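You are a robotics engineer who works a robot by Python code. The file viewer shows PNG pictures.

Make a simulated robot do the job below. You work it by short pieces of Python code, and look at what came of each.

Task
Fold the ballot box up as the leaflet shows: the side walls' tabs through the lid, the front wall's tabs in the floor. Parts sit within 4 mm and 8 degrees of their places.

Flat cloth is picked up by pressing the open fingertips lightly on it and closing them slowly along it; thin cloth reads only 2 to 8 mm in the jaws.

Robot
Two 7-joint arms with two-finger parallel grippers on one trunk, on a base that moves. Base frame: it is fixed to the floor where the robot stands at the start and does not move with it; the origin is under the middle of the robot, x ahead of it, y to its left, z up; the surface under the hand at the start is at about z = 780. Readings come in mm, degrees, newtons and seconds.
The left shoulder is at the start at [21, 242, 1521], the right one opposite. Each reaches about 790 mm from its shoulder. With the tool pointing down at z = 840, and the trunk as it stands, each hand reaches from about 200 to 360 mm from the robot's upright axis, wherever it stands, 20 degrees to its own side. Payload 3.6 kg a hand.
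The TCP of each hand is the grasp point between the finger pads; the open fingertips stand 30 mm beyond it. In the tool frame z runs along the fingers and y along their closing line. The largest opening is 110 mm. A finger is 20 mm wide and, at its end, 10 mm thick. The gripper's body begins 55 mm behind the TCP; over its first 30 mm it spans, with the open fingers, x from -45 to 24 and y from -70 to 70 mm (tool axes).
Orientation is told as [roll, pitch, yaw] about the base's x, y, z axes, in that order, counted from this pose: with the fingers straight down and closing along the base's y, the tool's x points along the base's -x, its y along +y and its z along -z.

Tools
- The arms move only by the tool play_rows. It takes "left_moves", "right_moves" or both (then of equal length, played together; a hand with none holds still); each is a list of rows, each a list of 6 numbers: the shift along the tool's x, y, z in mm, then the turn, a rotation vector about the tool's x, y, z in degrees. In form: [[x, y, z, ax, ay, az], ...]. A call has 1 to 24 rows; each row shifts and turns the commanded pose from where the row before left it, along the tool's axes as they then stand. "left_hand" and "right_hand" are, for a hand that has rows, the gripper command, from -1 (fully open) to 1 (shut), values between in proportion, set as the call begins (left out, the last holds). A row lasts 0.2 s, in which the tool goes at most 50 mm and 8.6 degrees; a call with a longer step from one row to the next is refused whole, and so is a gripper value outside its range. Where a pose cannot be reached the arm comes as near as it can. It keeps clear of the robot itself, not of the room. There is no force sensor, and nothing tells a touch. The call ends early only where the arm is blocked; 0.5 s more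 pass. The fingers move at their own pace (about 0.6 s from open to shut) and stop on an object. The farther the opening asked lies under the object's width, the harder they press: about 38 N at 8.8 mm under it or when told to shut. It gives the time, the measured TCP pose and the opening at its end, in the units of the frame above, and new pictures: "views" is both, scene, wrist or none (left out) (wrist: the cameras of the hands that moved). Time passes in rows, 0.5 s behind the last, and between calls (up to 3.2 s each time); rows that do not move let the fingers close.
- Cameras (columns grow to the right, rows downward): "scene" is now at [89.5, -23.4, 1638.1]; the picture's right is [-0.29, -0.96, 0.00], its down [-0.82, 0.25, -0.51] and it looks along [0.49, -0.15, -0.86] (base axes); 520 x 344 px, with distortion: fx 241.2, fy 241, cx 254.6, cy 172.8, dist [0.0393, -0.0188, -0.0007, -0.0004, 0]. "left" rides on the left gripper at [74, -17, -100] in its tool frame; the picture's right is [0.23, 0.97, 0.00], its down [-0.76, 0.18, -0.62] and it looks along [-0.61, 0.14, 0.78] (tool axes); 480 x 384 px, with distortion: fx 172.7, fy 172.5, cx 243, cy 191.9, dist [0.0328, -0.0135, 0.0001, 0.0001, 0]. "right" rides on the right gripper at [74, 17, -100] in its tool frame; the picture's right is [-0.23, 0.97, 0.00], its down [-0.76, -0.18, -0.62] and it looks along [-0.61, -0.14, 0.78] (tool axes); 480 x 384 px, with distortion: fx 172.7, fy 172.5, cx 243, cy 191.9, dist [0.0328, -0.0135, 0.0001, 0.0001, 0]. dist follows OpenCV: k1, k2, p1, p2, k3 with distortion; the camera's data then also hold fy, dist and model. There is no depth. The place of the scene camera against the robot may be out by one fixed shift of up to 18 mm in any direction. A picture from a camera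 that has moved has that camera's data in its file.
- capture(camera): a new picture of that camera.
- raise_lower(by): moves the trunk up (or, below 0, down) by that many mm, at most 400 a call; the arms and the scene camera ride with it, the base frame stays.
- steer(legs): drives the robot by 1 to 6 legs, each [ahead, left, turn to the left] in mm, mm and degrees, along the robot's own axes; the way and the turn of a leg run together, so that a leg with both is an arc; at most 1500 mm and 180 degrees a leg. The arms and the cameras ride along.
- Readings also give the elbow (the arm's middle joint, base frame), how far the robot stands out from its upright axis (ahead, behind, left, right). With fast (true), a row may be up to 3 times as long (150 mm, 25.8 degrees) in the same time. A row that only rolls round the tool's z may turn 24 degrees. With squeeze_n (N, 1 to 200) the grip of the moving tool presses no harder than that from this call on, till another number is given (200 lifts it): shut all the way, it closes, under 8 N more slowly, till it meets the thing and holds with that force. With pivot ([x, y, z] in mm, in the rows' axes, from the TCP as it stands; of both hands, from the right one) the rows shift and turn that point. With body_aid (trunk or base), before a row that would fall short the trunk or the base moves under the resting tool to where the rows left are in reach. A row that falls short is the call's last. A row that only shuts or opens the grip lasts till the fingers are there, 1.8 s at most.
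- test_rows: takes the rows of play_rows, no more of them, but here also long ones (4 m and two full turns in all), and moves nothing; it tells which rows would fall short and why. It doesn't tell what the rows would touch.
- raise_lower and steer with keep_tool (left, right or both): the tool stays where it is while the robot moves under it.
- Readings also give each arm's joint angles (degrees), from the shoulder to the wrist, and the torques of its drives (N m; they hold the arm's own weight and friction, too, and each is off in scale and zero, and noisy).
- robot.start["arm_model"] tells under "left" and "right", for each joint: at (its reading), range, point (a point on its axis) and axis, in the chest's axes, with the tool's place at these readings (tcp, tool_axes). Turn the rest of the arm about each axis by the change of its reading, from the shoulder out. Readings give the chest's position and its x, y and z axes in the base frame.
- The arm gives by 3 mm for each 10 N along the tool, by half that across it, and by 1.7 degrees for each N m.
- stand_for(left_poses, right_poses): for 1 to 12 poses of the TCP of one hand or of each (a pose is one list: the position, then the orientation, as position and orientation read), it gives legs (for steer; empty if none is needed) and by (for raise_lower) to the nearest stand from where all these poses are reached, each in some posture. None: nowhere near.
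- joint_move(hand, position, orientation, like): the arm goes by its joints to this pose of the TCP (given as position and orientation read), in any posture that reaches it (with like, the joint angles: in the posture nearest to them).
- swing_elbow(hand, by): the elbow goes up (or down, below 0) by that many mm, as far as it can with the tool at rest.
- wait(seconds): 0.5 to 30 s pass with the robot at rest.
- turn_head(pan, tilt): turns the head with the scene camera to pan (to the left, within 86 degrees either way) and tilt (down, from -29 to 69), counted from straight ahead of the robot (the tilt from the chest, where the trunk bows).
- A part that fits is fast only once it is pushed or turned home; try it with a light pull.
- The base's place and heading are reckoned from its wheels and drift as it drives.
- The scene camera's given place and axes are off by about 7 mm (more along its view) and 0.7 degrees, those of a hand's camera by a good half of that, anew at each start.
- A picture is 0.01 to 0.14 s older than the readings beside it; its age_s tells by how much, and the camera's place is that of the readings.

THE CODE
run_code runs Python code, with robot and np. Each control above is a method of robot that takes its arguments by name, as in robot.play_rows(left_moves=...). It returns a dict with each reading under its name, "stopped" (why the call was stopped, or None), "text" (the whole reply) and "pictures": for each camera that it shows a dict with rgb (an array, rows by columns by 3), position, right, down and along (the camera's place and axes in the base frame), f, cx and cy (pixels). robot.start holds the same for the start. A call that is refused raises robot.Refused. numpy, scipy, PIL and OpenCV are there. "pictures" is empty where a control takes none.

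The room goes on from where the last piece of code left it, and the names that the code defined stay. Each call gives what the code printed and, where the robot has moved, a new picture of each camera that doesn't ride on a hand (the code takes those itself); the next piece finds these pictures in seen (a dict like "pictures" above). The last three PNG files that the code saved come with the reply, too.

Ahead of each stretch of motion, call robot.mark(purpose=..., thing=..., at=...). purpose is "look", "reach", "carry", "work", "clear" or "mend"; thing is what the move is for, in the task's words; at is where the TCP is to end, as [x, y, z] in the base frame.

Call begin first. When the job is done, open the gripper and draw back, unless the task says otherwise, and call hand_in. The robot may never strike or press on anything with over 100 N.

Request:
begin()

```text
The code runs in /workdir/runs/start0.
t: 0.0
left_position: [334.5, 95.9, 1013.3]
left_orientation: [0.0, -0.1, 0.1]
left_grip_width: 109.7
left_joint angles: [4.3, -3.3, -23.6, 89.1, 37.0, -115.5, 62.0]
left_joint torques: [7.13, -2.62, 0.09, 6.21, -0.05, 0.0, 0.0]
left_elbow: [72.4, 211.8, 1213.1]
right_position: [437.3, -325.1, 1123.0]
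right_orientation: [0.0, 0.1, 0.1]
right_grip_width: 110.1
right_joint angles: [24.5, -5.7, 22.2, 88.2, 112.0, 139.2, 103.5]
right_joint torques: [12.33, 0.46, -2.01, 6.24, 0.03, 0.05, 0.03]
right_elbow: [172.1, -222.5, 1247.5]
trunk travel left (down, up): [-634.0, 129.0]
robot x, y, heading: [-0.3, 0.3, 0.2]
stands out: [489.0, 280.0, 298.0, 396.0]
chest position: [2.5, -0.5, 1520.1]
chest axes: [[1.0, 0.0, -0.0043], [0.0, 1.0, 0.0001], [0.0043, -0.0001, 1.0]]
head pan, tilt: [-16.8, 59.5]
at 0 s; pictures: scene
```

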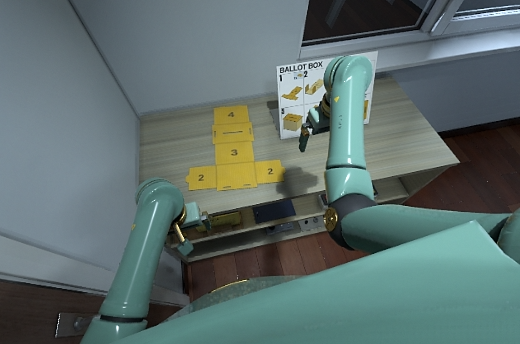

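```python
from PIL import Image
import cv2, json
print(robot.start.keys())
print({k:v for k,v in robot.start.items() if k not in('pictures','text')})
def save(p,name,s=3,box=None):
    im=Image.fromarray(p['rgb'])
    if box: im=im.crop(box)
    im=im.resize((im.width*s,im.height*s),Image.LANCZOS); im.save(name)
P={}
for c in ['scene','left','right']:
    r=robot.capture(camera=c); P[c]=r['pictures'][c]
    print({k:v for k,v in P[c].items() if k!='rgb'})
save(P['scene'],'s.png',5,(160,30,400,230)); save(P['left'],'l.png',2); save(P['right'],'r.png',2)
```

```text
dict_keys(['stopped', 'text', 't', 'left_position', 'left_orientation', 'left_grip_width', 'left_joint angles', 'left_joint torques', 'left_elbow', 'right_position', 'right_orientation', 'right_grip_width', 'right_joint angles', 'right_joint torques', 'right_elbow', 'trunk travel left (down, up)', 'robot x, y, heading', 'stands out', 'chest position', 'chest axes', 'head pan, tilt', 'pictures', 'arm_model'])
{'stopped': None, 't': 0.0, 'left_position': [334.5, 95.9, 1013.3], 'left_orientation': [0.0, -0.1, 0.1], 'left_grip_width': 109.7, 'left_joint angles': [4.3, -3.3, -23.6, 89.1, 37.0, -115.5, 62.0], 'left_joint torques': [7.13, -2.62, 0.09, 6.21, -0.05, 0.0, 0.0], 'left_elbow': [72.4, 211.8, 1213.1], 'right_position': [437.3, -325.1, 1123.0], 'right_orientation': [0.0, 0.1, 0.1], 'right_grip_width': 110.1, 'right_joint angles': [24.5, -5.7, 22.2, 88.2, 112.0, 139.2, 103.5], 'right_joint torques': [12.33, 0.46, -2.01, 6.24, 0.03, 0.05, 0.03], 'right_elbow': [172.1, -222.5, 1247.5], 'trunk travel left (down, up)': [-634.0, 129.0], 'robot x, y, heading': [-0.3, 0.3, 0.2], 'stands out': [489.0, 280.0, 298.0, 396.0], 'chest position': [2.5, -0.5, 1520.1], 'chest axes': [[1.0, 0.0, -0.0043], [0.0, 1.0, 0.0001],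 [0.0043, -0.0001, 1.0]], 'head pan, tilt': [-16.8, 59.5], 'arm_model': {'left': {'at': [4.26, -3.3, -23.56, 89.11, 36.96, -115.45, 62.02], 'range': [[-66.0, 170.0], [-23.0, 147.0], [-147.0, 147.0], [2.0, 144.0], [-164.0, 164.0], [-164.0, 164.0], [-172.0, 172.0]], 'point': [[19.5, 173.8, 0.2], [19.5, 241.8, 0.2], [26.5, 236.4, -92.9], [69.3, 212.2, -307.7], [155.3, 173.8, -329.8], [334.2, 95.5, -314.9], [334.4, 95.5, -369.9]], 'axis': [[0.0, -1.0, 0.0001], [0.9972, 0.0, 0.0745], [-0.0744, 0.0576, 0.9956], [-0.4025, -0.9151, 0.0229], [-0.9134, 0.3999, -0.0759], [-0.7668, -0.4064, 0.4969], [-0.0042, -0.0001, 1.0]], 'slides': [False, False, False, False, False, False, False], 'tcp': [335.0, 95.5, -504.9], 'tool_axes': [[-1.0, -0.0001, -0.0042], [-0.0001, 1.0, 0.0001], [0.0042, 0.0001, -1.0]]}, 'right': {'at': [24.46, -5.72, 22.19, 88.24, 112.02, 139.23, 103.48], 'range': [[-66.0, 170.0], [-23.0, 147.0], [-147.0, 147.0], [2.0, 144.0], [-164.0, 164.0], [-164.0, 164.0], [-172.0, 172.0]], 'point': [[19.5, -173.6, 0.3], [19.5, -241.6, 0.3], [58.1, -232.3, -84.5], [173.2, -221.5, -272.1], [264.7, -252.6, -269.2], [435.2, -325.5, -206.2], [435.4, -325.5, -261.2]], 'axis': [[0.0, -1.0, 0.0001], [-0.9101, 0.0, -0.4144], [0.4123, 0.0996, -0.9056], [-0.3055, -0.9213, -0.2405], [0.8706, -0.3726, 0.3213], [0.8442, 0.202, -0.4965], [0.0043, 0.0002, -1.0]], 'slides': [False, False, False, False, False, False, False], 'tcp': [436.0, -325.5, -396.2], 'tool_axes': [[-1.0, 0.0, -0.0043], [0.0, 1.0, 0.0002], [0.0043, 0.0002, -1.0]]}}}
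{'position': array([  89.5,  -23.4, 1638.1]), 'right': array([-0.2894, -0.9572,  0.    ]), 'down': array([-0.8247,  0.2493, -0.5077]), 'along': array([ 0.4859, -0.1469, -0.8616]), 'f': 241.2, 'cx': 254.6, 'cy': 172.8, 'fy': 241.0, 'dist': array([ 0.0393, -0.0188, -0.0007, -0.0004,  0.    ]), 'model': 'radial', 'age_s': 0.023}
{'position': array([ 262.5,   79. , 1114.8]), 'right': array([-0.2285,  0.9735, -0.0015]), 'down': array([0.7614, 0.1797, 0.6229]), 'along': array([ 0.6067,  0.1411, -0.7823]), 'f': 172.7, 'cx': 243.0, 'cy': 191.9, 'fy': 172.5, 'dist': array([ 0.0328, -0.0135,  0.0001,  0.0001,  0.    ]), 'model': 'radial', 'age_s': 0.044}
{'position': array([ 362.9, -308.1, 1222. ]), 'right': array([0.2278, 0.9738, 0.001 ]), 'down': array([ 0.7614, -0.1787,  0.6231]), 'along': array([ 0.607 , -0.1412, -0.7821]), 'f': 172.7, 'cx': 243.0, 'cy': 191.9, 'fy': 172.5, 'dist': array([ 0.0328, -0.0135,  0.0001,  0.0001,  0.    ]), 'model': 'radial', 'age_s': 0.037}
at 0 s; pictures: s.png, l.png, r.png
```

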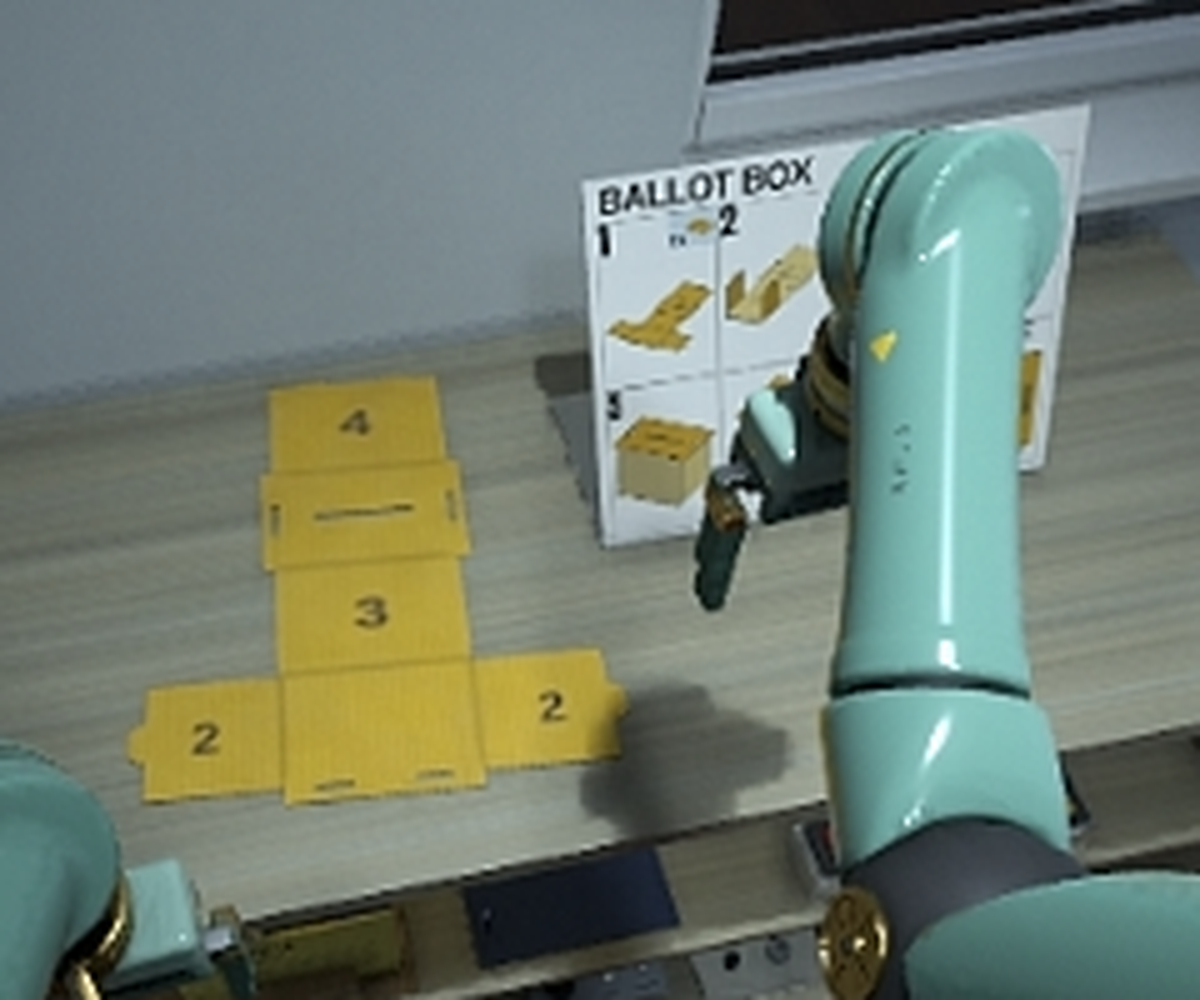

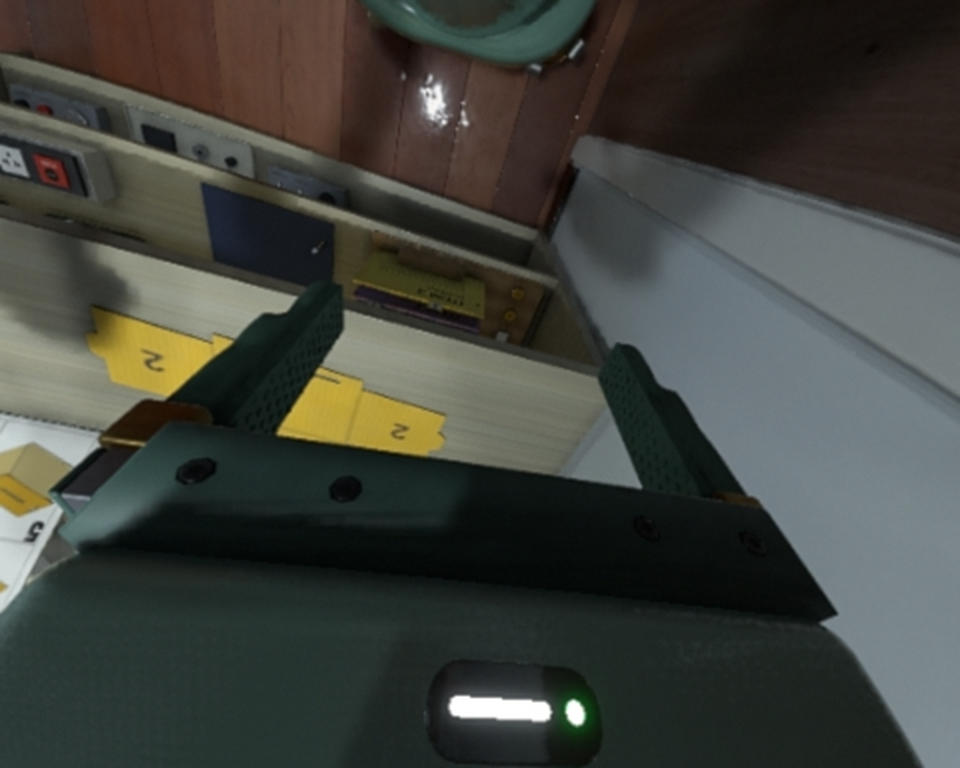

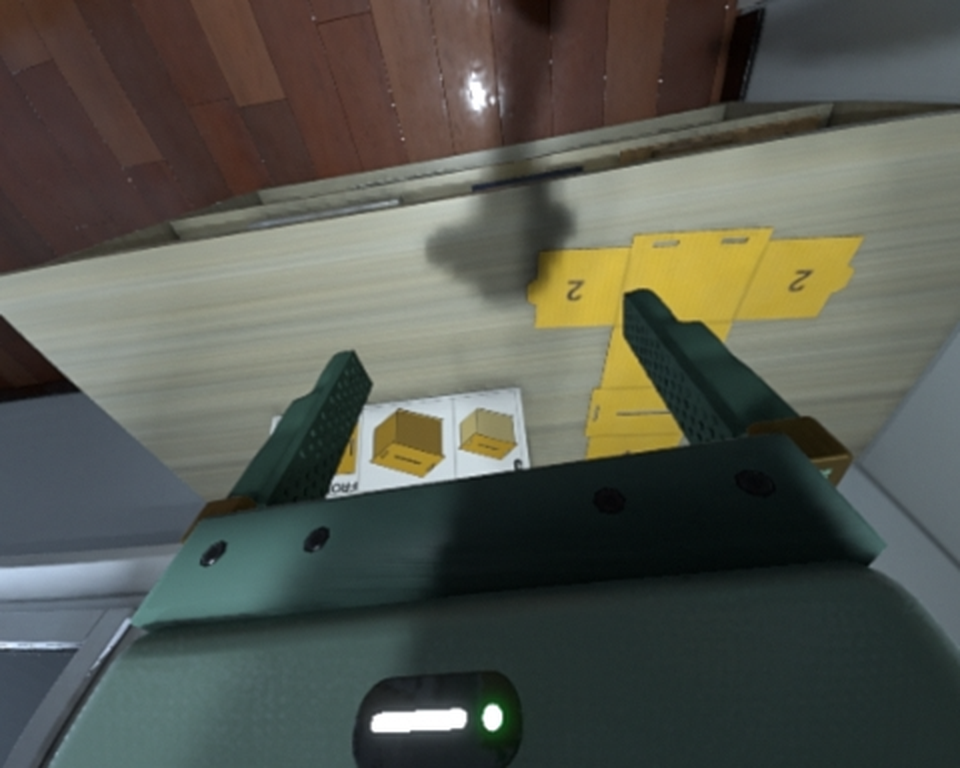

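```python
from scipy.spatial.transform import Rotation as Rot
def Kd(p): return np.array([[p['f'],0,p['cx']],[0,p.get('fy',p['f']),p['cy']],[0,0,1]]), np.array(p['dist'])
def ray(p,u,v):
    K,d=Kd(p); n=cv2.undistortPoints(np.array([[[u,v]]],float),K,d)[0,0]
    r=n[0]*p['right']+n[1]*p['down']+p['along']; return r/np.linalg.norm(r)
def bp(p,u,v,z=780):
    r=ray(p,u,v); return p['position']+r*(z-p['position'][2])/r[2]
def proj(p,X):
    X=np.atleast_2d(np.array(X,float))-p['position']; K,d=Kd(p)
    c=np.stack([X@p['right'],X@p['down'],X@p['along']],1)
    return cv2.projectPoints(c,np.zeros(3),np.zeros(3),K,d)[0][:,0]
def ortho(p,x0,x1,y0,y1,z=780,s=2.0):
    xs=np.arange(x1,x0,-1/s); ys=np.arange(y1,y0,-1/s)
    X,Y=np.meshgrid(xs,ys,indexing='ij')
    uv=proj(p,np.stack([X.ravel(),Y.ravel(),np.full(X.size,z)],1)).reshape(*X.shape,2).astype(np.float32)
    im=cv2.remap(p['rgb'],uv[...,0],uv[...,1],cv2.INTER_CUBIC)
    im=im.copy()
    for x in range(int(np.ceil(x0/50)*50),int(x1),50):
        r=int((x1-x)*s); cv2.line(im,(0,r),(12,r),(255,0,0),1); cv2.putText(im,str(x),(14,r+4),0,0.4,(255,0,0),1)
        for y in range(int(np.ceil(y0/50)*50),int(y1),50):
            c=int((y1-y)*s); cv2.circle(im,(c,r),1,(255,0,0),-1)
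    for y in range(int(np.ceil(y0/50)*50),int(y1),50):
        c=int((y1-y)*s); cv2.line(im,(c,0),(c,12),(255,0,0),1); cv2.putText(im,str(y),(c-12,24),0,0.4,(255,0,0),1)
    return im
Image.fromarray(ortho(P['scene'],350,1050,-400,350,s=1.5)).save('o1.png')
Image.fromarray(ortho(P['right'],350,1050,-400,350,s=1.5)).save('o2.png')
Image.fromarray(ortho(P['left'],350,1050,-400,350,s=1.5)).save('o3.png')
```

```text
at 0 s; pictures: o1.png, o2.png, o3.png
```

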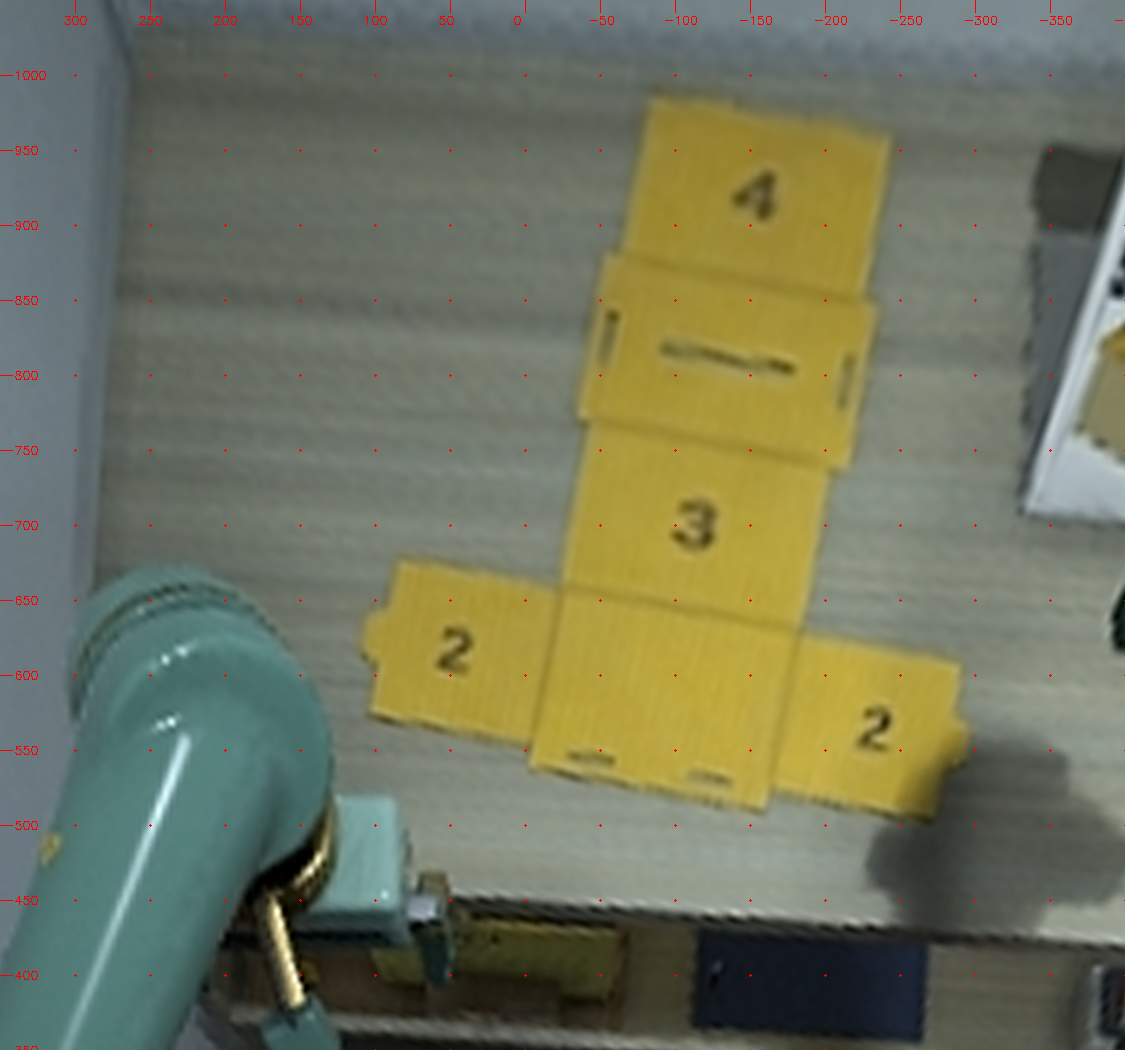

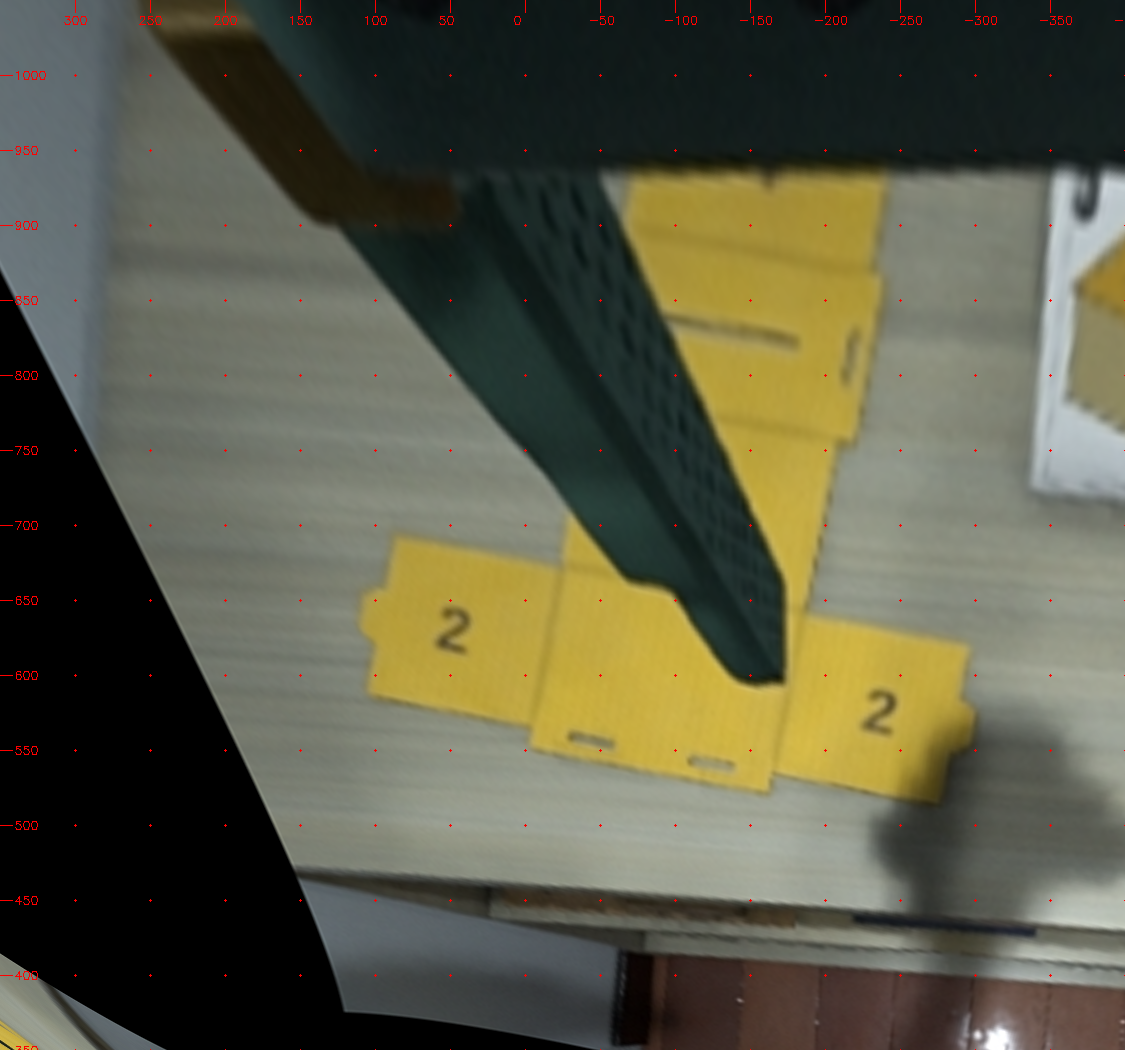

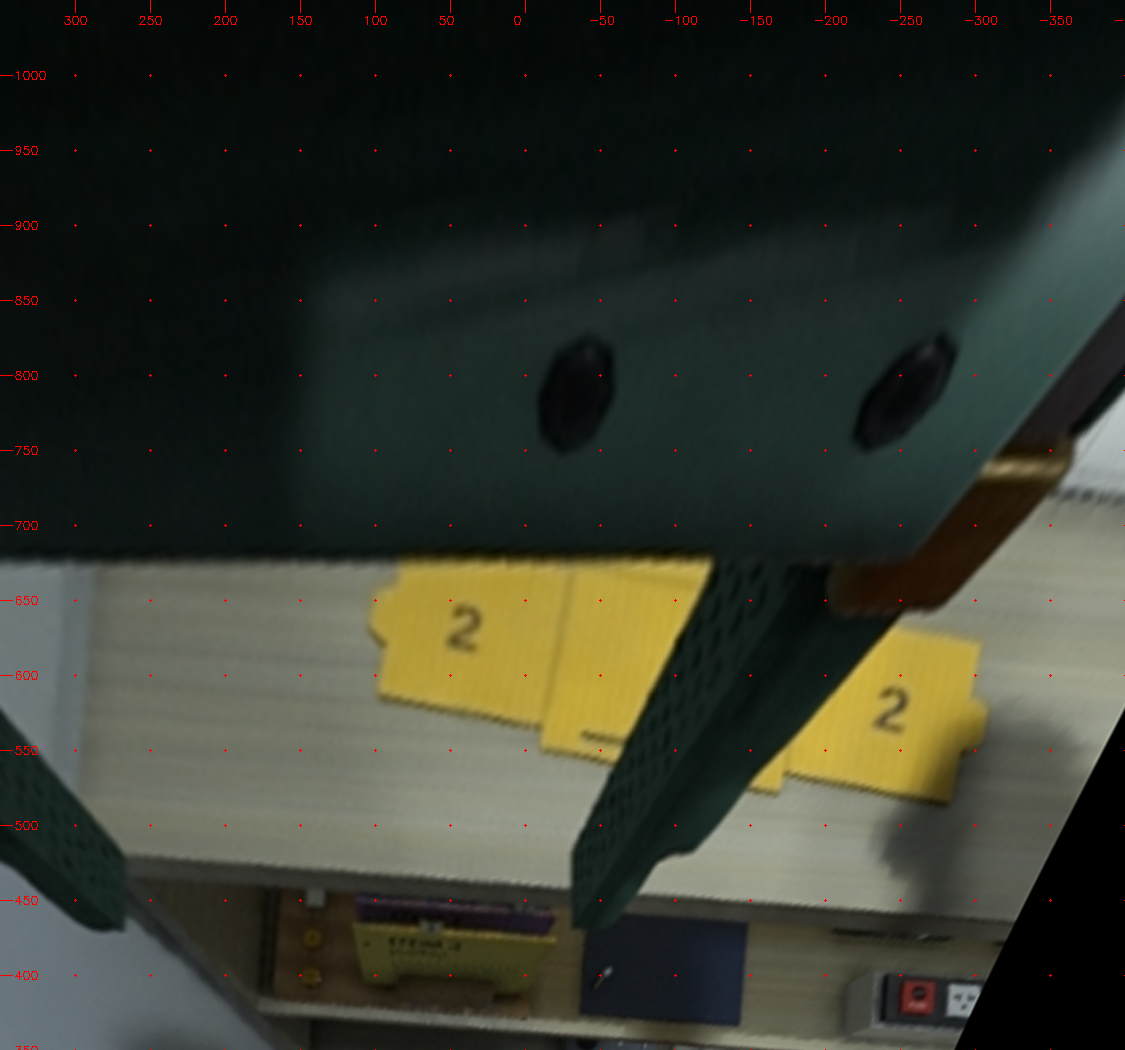

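```python
s=P['scene']
print('leaflet',bp(s,281,139),bp(s,368,124))
print('table corners',bp(s,459,162),bp(s,141,119), bp(P['left'],302,186))
l=P['left']
print('base front',bp(l,240,31,150),bp(l,240,31,250),bp(l,290,20,200), bp(l,185,5,200))
print('wall foot',bp(l,272,115,0),bp(l,287,83,0),bp(l,315,5,0), bp(l,268,113,0),bp(l,5,27,0))
for L,R in [([[605,-95,812,0,0,-9]],[[560,-300,812,0,0,-9]]),
            ([[605,-95,812,0,0,-9],[640,110,812,0,0,-9]],[[560,-300,812,0,0,-9],[750,-215,812,0,0,-9]]),
            ([[605,-95,812,0,0,-9],[640,110,812,0,0,-9]],[[560,-300,812,0,0,-9],[985,-165,812,0,0,-9]])]:
    r=robot.stand_for(left_poses=L,right_poses=R); print(r['text'])
r=robot.test_rows(right_moves=[[-50,0,200,0,0,0]]); print(r)
```

```text
leaflet [ 707.97600014 -334.34879308  780.        ] [ 672.70787801 -749.72345643  780.        ]
table corners [ 376.47279518 -999.6995838   780.        ] [1008.91314373  256.39747417  780.        ] [471.93586089 273.17004027 780.        ]
base front [200.33087964  50.27515775 150.        ] [206.77461102  53.2524424  250.        ] [131.86513048 227.03792084 200.        ] [ 181.92018682 -155.8408792   200.        ]
wall foot [5.06193683e+02 3.14812856e+02 2.27373675e-13] [333.10003476 339.81801978   0.        ] [ 34.26166244 347.53042966   0.        ] [500.9214037  287.63190219   0.        ] [  411.06290573 -1048.54672982     0.        ]
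legs: [[75.0, -75.0, 0.0]]
by: -500.0
legs: [[150.0, 0.0, 0.0]]
by: -500.0
legs: None
by: None
{'stopped': None, 'text': 'right hand would fall short: row 1 (row 1: the arm is stretched; short by 28.0 mm and 0.0 degrees; the last pose is in reach with the trunk moved by -100.0 mm; with body_aid the robot looks for a place from which the rows are in reach)', 'right hand would fall short': 'row 1 (row 1: the arm is stretched; short by 28.0 mm and 0.0 degrees; the last pose is in reach with the trunk moved by -100.0 mm; with body_aid the robot looks for a place from which the rows are in reach)', 'pictures': {}}
at 0 s; pictures: scene
```

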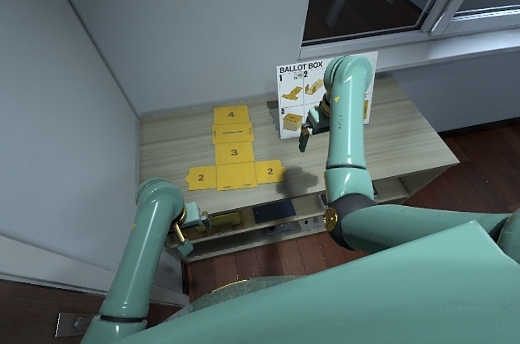

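```python
robot.mark(purpose="reach",thing="ballot box blank",at=[480,-70,1013])
r=robot.steer(legs=[[150,-115,-6]])
print(r['text'])
```

```text
t: 2.4
left_position: [488.6, -65.2, 1014.1]
left_orientation: [-0.1, 0.0, -6.2]
left_grip_width: 109.7
left_joint angles: [4.3, -3.3, -23.5, 89.1, 37.0, -115.5, 62.0]
left_joint torques: [6.94, -1.91, 0.17, 6.52, -0.04, 0.08, -0.01]
left_elbow: [236.7, 77.2, 1213.8]
right_position: [543.8, -494.6, 1122.3]
right_orientation: [0.1, 0.0, -6.2]
right_grip_width: 110.1
right_joint angles: [24.4, -5.7, 22.2, 88.3, 112.0, 139.3, 103.4]
right_joint torques: [11.8, 0.33, -1.9, 6.49, 0.04, -0.04, 0.06]
right_elbow: [294.4, -364.1, 1248.8]
trunk travel left (down, up): [-634.0, 129.0]
robot x, y, heading: [143.4, -127.0, -6.1]
stands out: [488.0, 319.0, 299.0, 395.0]
chest position: [147.0, -124.8, 1520.5]
chest axes: [[0.9942, -0.1076, -0.0036], [0.1076, 0.9942, -0.0004], [0.0036, 0.0, 1.0]]
head pan, tilt: [-16.8, 59.5]
at 2 s; pictures: scene
```

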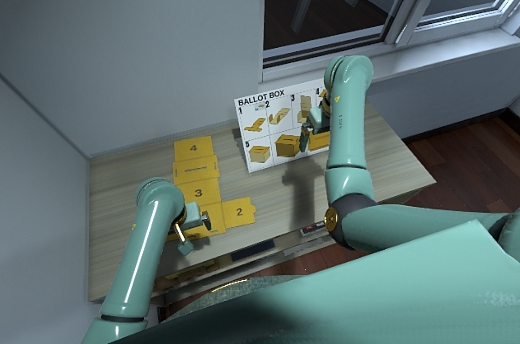

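```python
def cap(*cs):
    for c in cs: P[c]=robot.capture(camera=c)['pictures'][c]
cap('scene','left','right')
P1=dict(P)
save(P['scene'],'s.png',9,(228,70,348,180)); save(P['left'],'l.png',3); save(P['right'],'r.png',3)
```

```text
at 2 s; pictures: s.png, l.png, r.png
```

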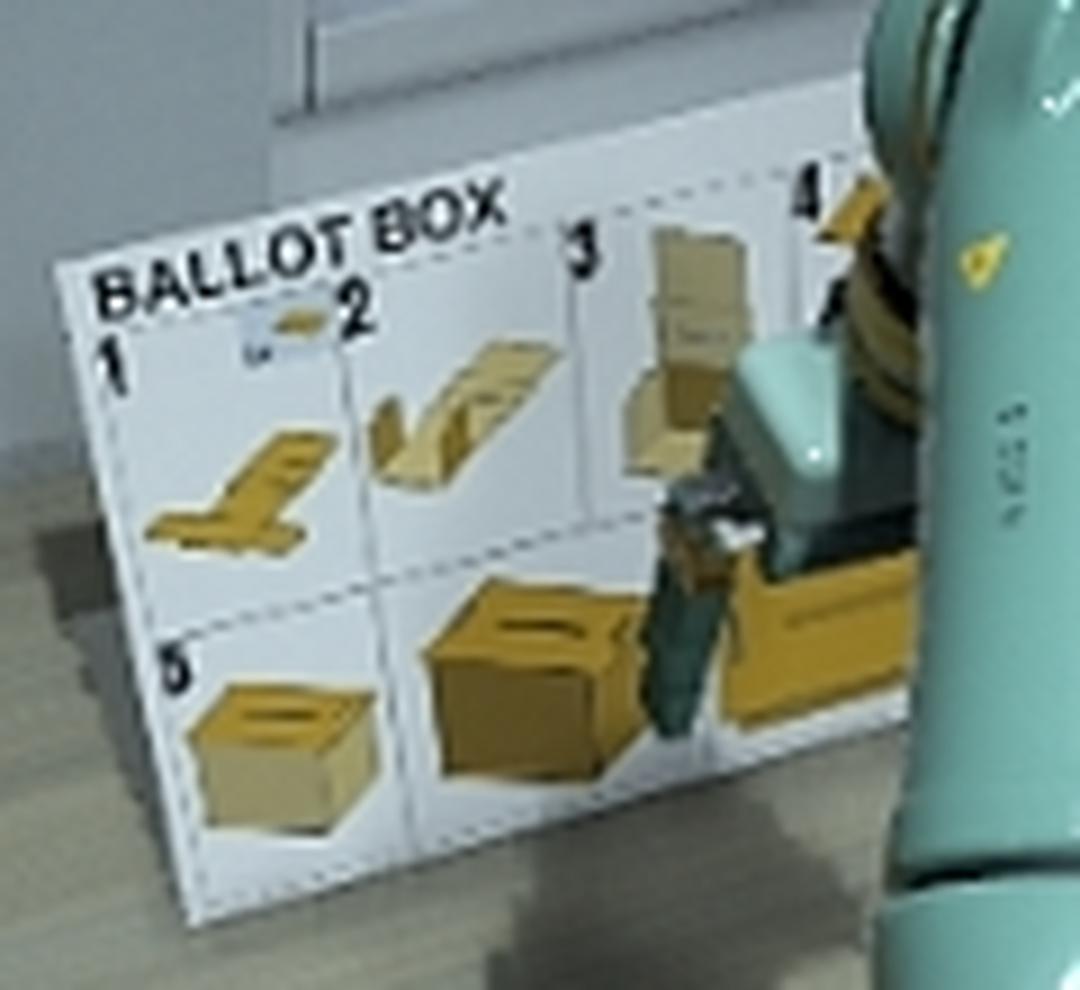

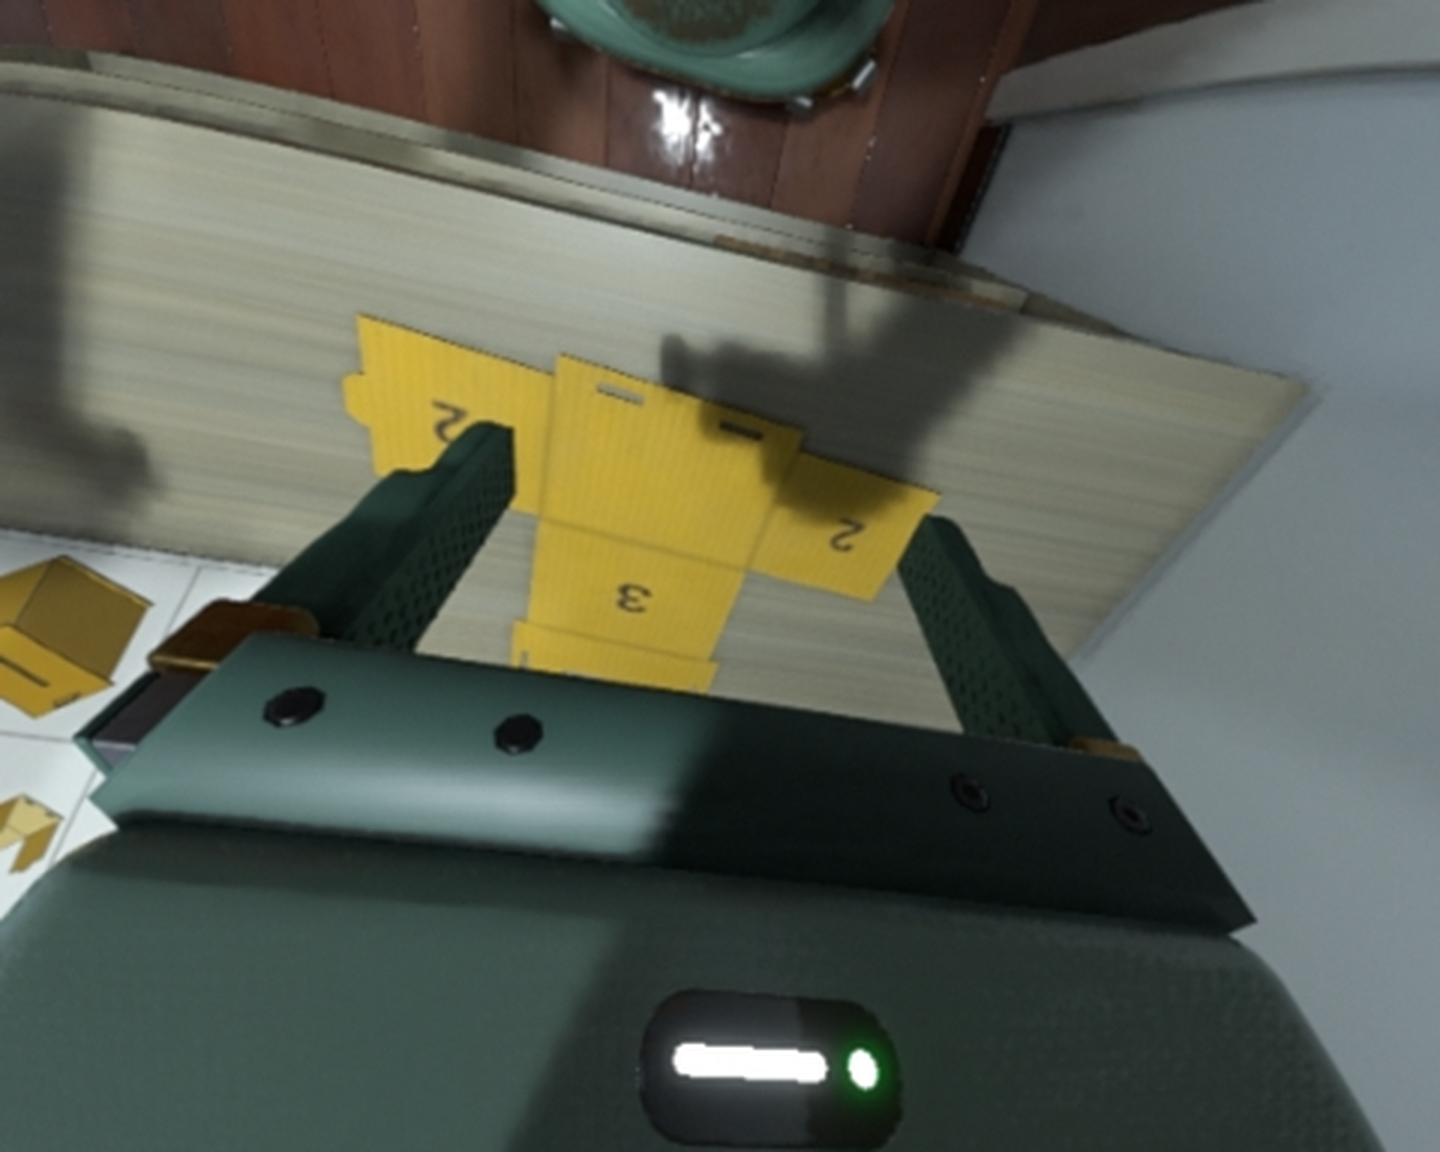

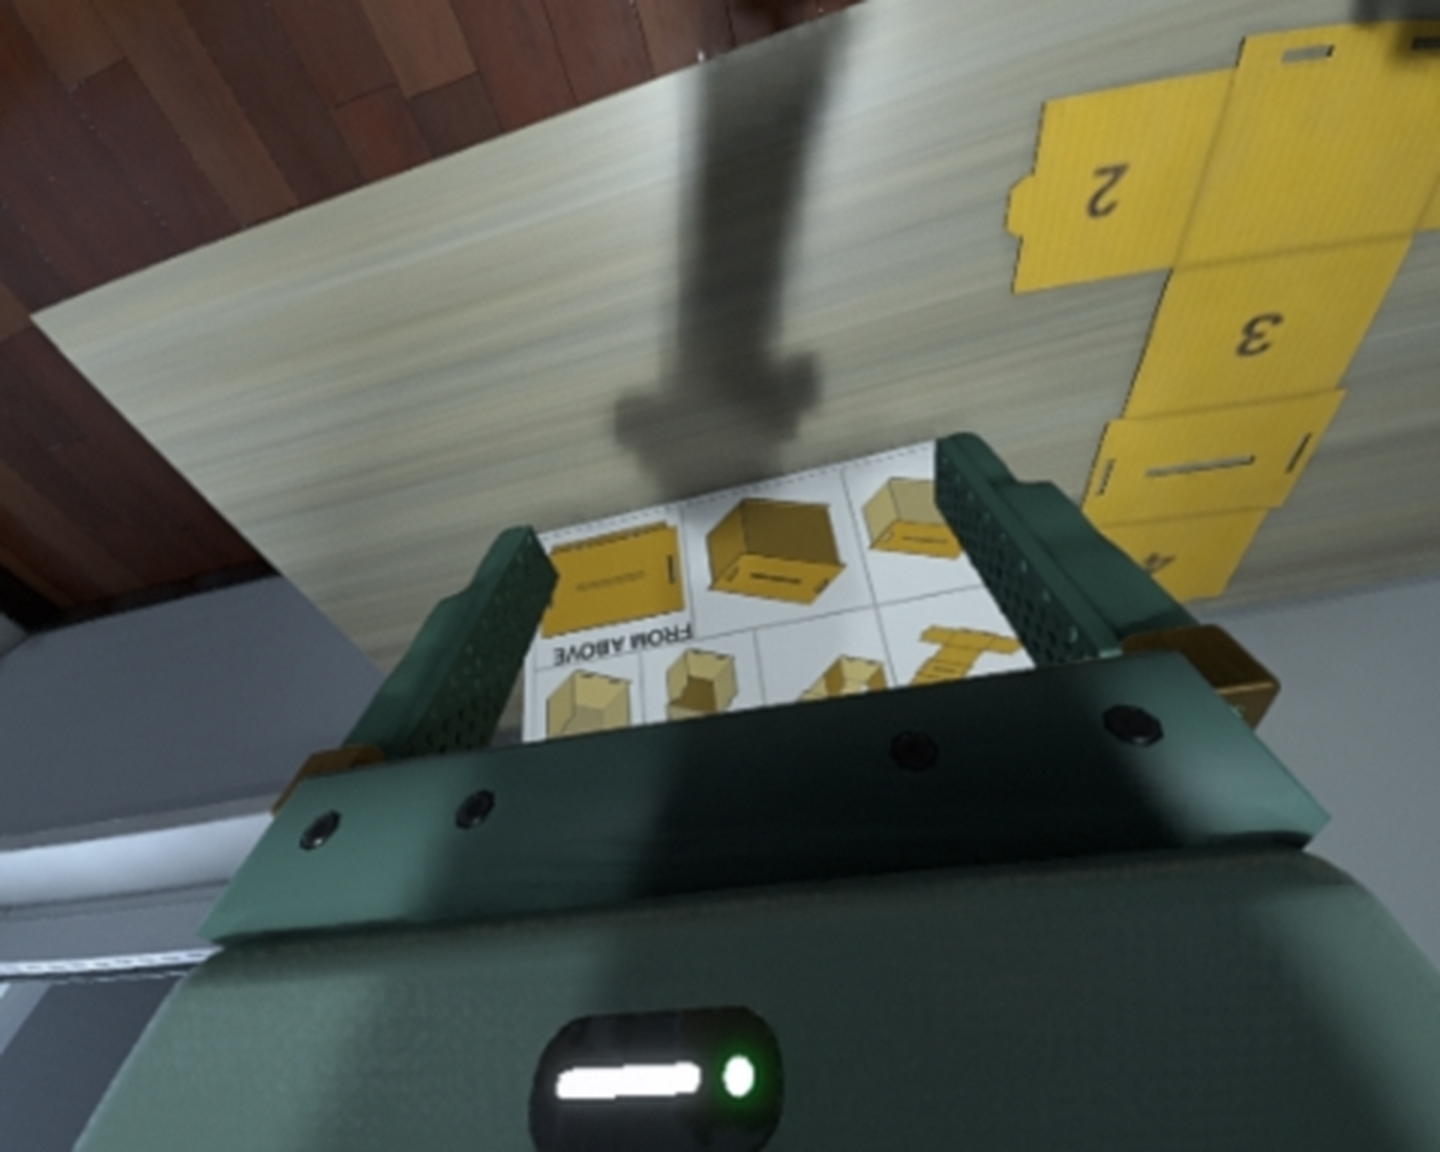

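```python
robot.mark(purpose="reach",thing="ballot box side wall",at=[544,-495,900])
r=robot.raise_lower(by=-220,keep_tool='left')
print(r['text'])
cap('scene','left','right')
P2=dict(P)
save(P['scene'],'s.png',3); save(P['left'],'l.png',3); save(P['right'],'r.png',3)
```

```text
t: 3.3
left_position: [488.4, -66.3, 1014.3]
left_orientation: [-0.1, 0.0, -6.2]
left_grip_width: 109.7
left_joint angles: [3.9, -4.0, -22.8, 90.9, 37.5, -118.0, 62.6]
left_joint torques: [7.56, -1.98, -0.15, 5.92, -0.16, 0.02, -0.01]
left_elbow: [237.3, 77.2, 1206.2]
left hand out of reach, approached as far as the arm can: row 1
right_position: [544.1, -495.3, 1113.4]
right_orientation: [0.1, 0.0, -6.2]
right_grip_width: 110.1
right_joint angles: [24.4, -5.6, 22.1, 88.4, 112.0, 139.4, 103.5]
right_joint torques: [12.74, 0.6, -1.65, 5.9, 0.12, -0.02, 0.07]
right_elbow: [294.5, -366.7, 1239.3]
trunk travel left (down, up): [-625.0, 138.0]
robot x, y, heading: [143.3, -126.9, -6.1]
stands out: [489.0, 319.0, 299.0, 396.0]
chest position: [147.9, -124.9, 1511.5]
chest axes: [[0.9942, -0.1075, -0.0048], [0.1075, 0.9942, 0.0001], [0.0048, -0.0006, 1.0]]
head pan, tilt: [-16.8, 59.5]
at 3 s; pictures: scene, s.png, l.png, r.png
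```

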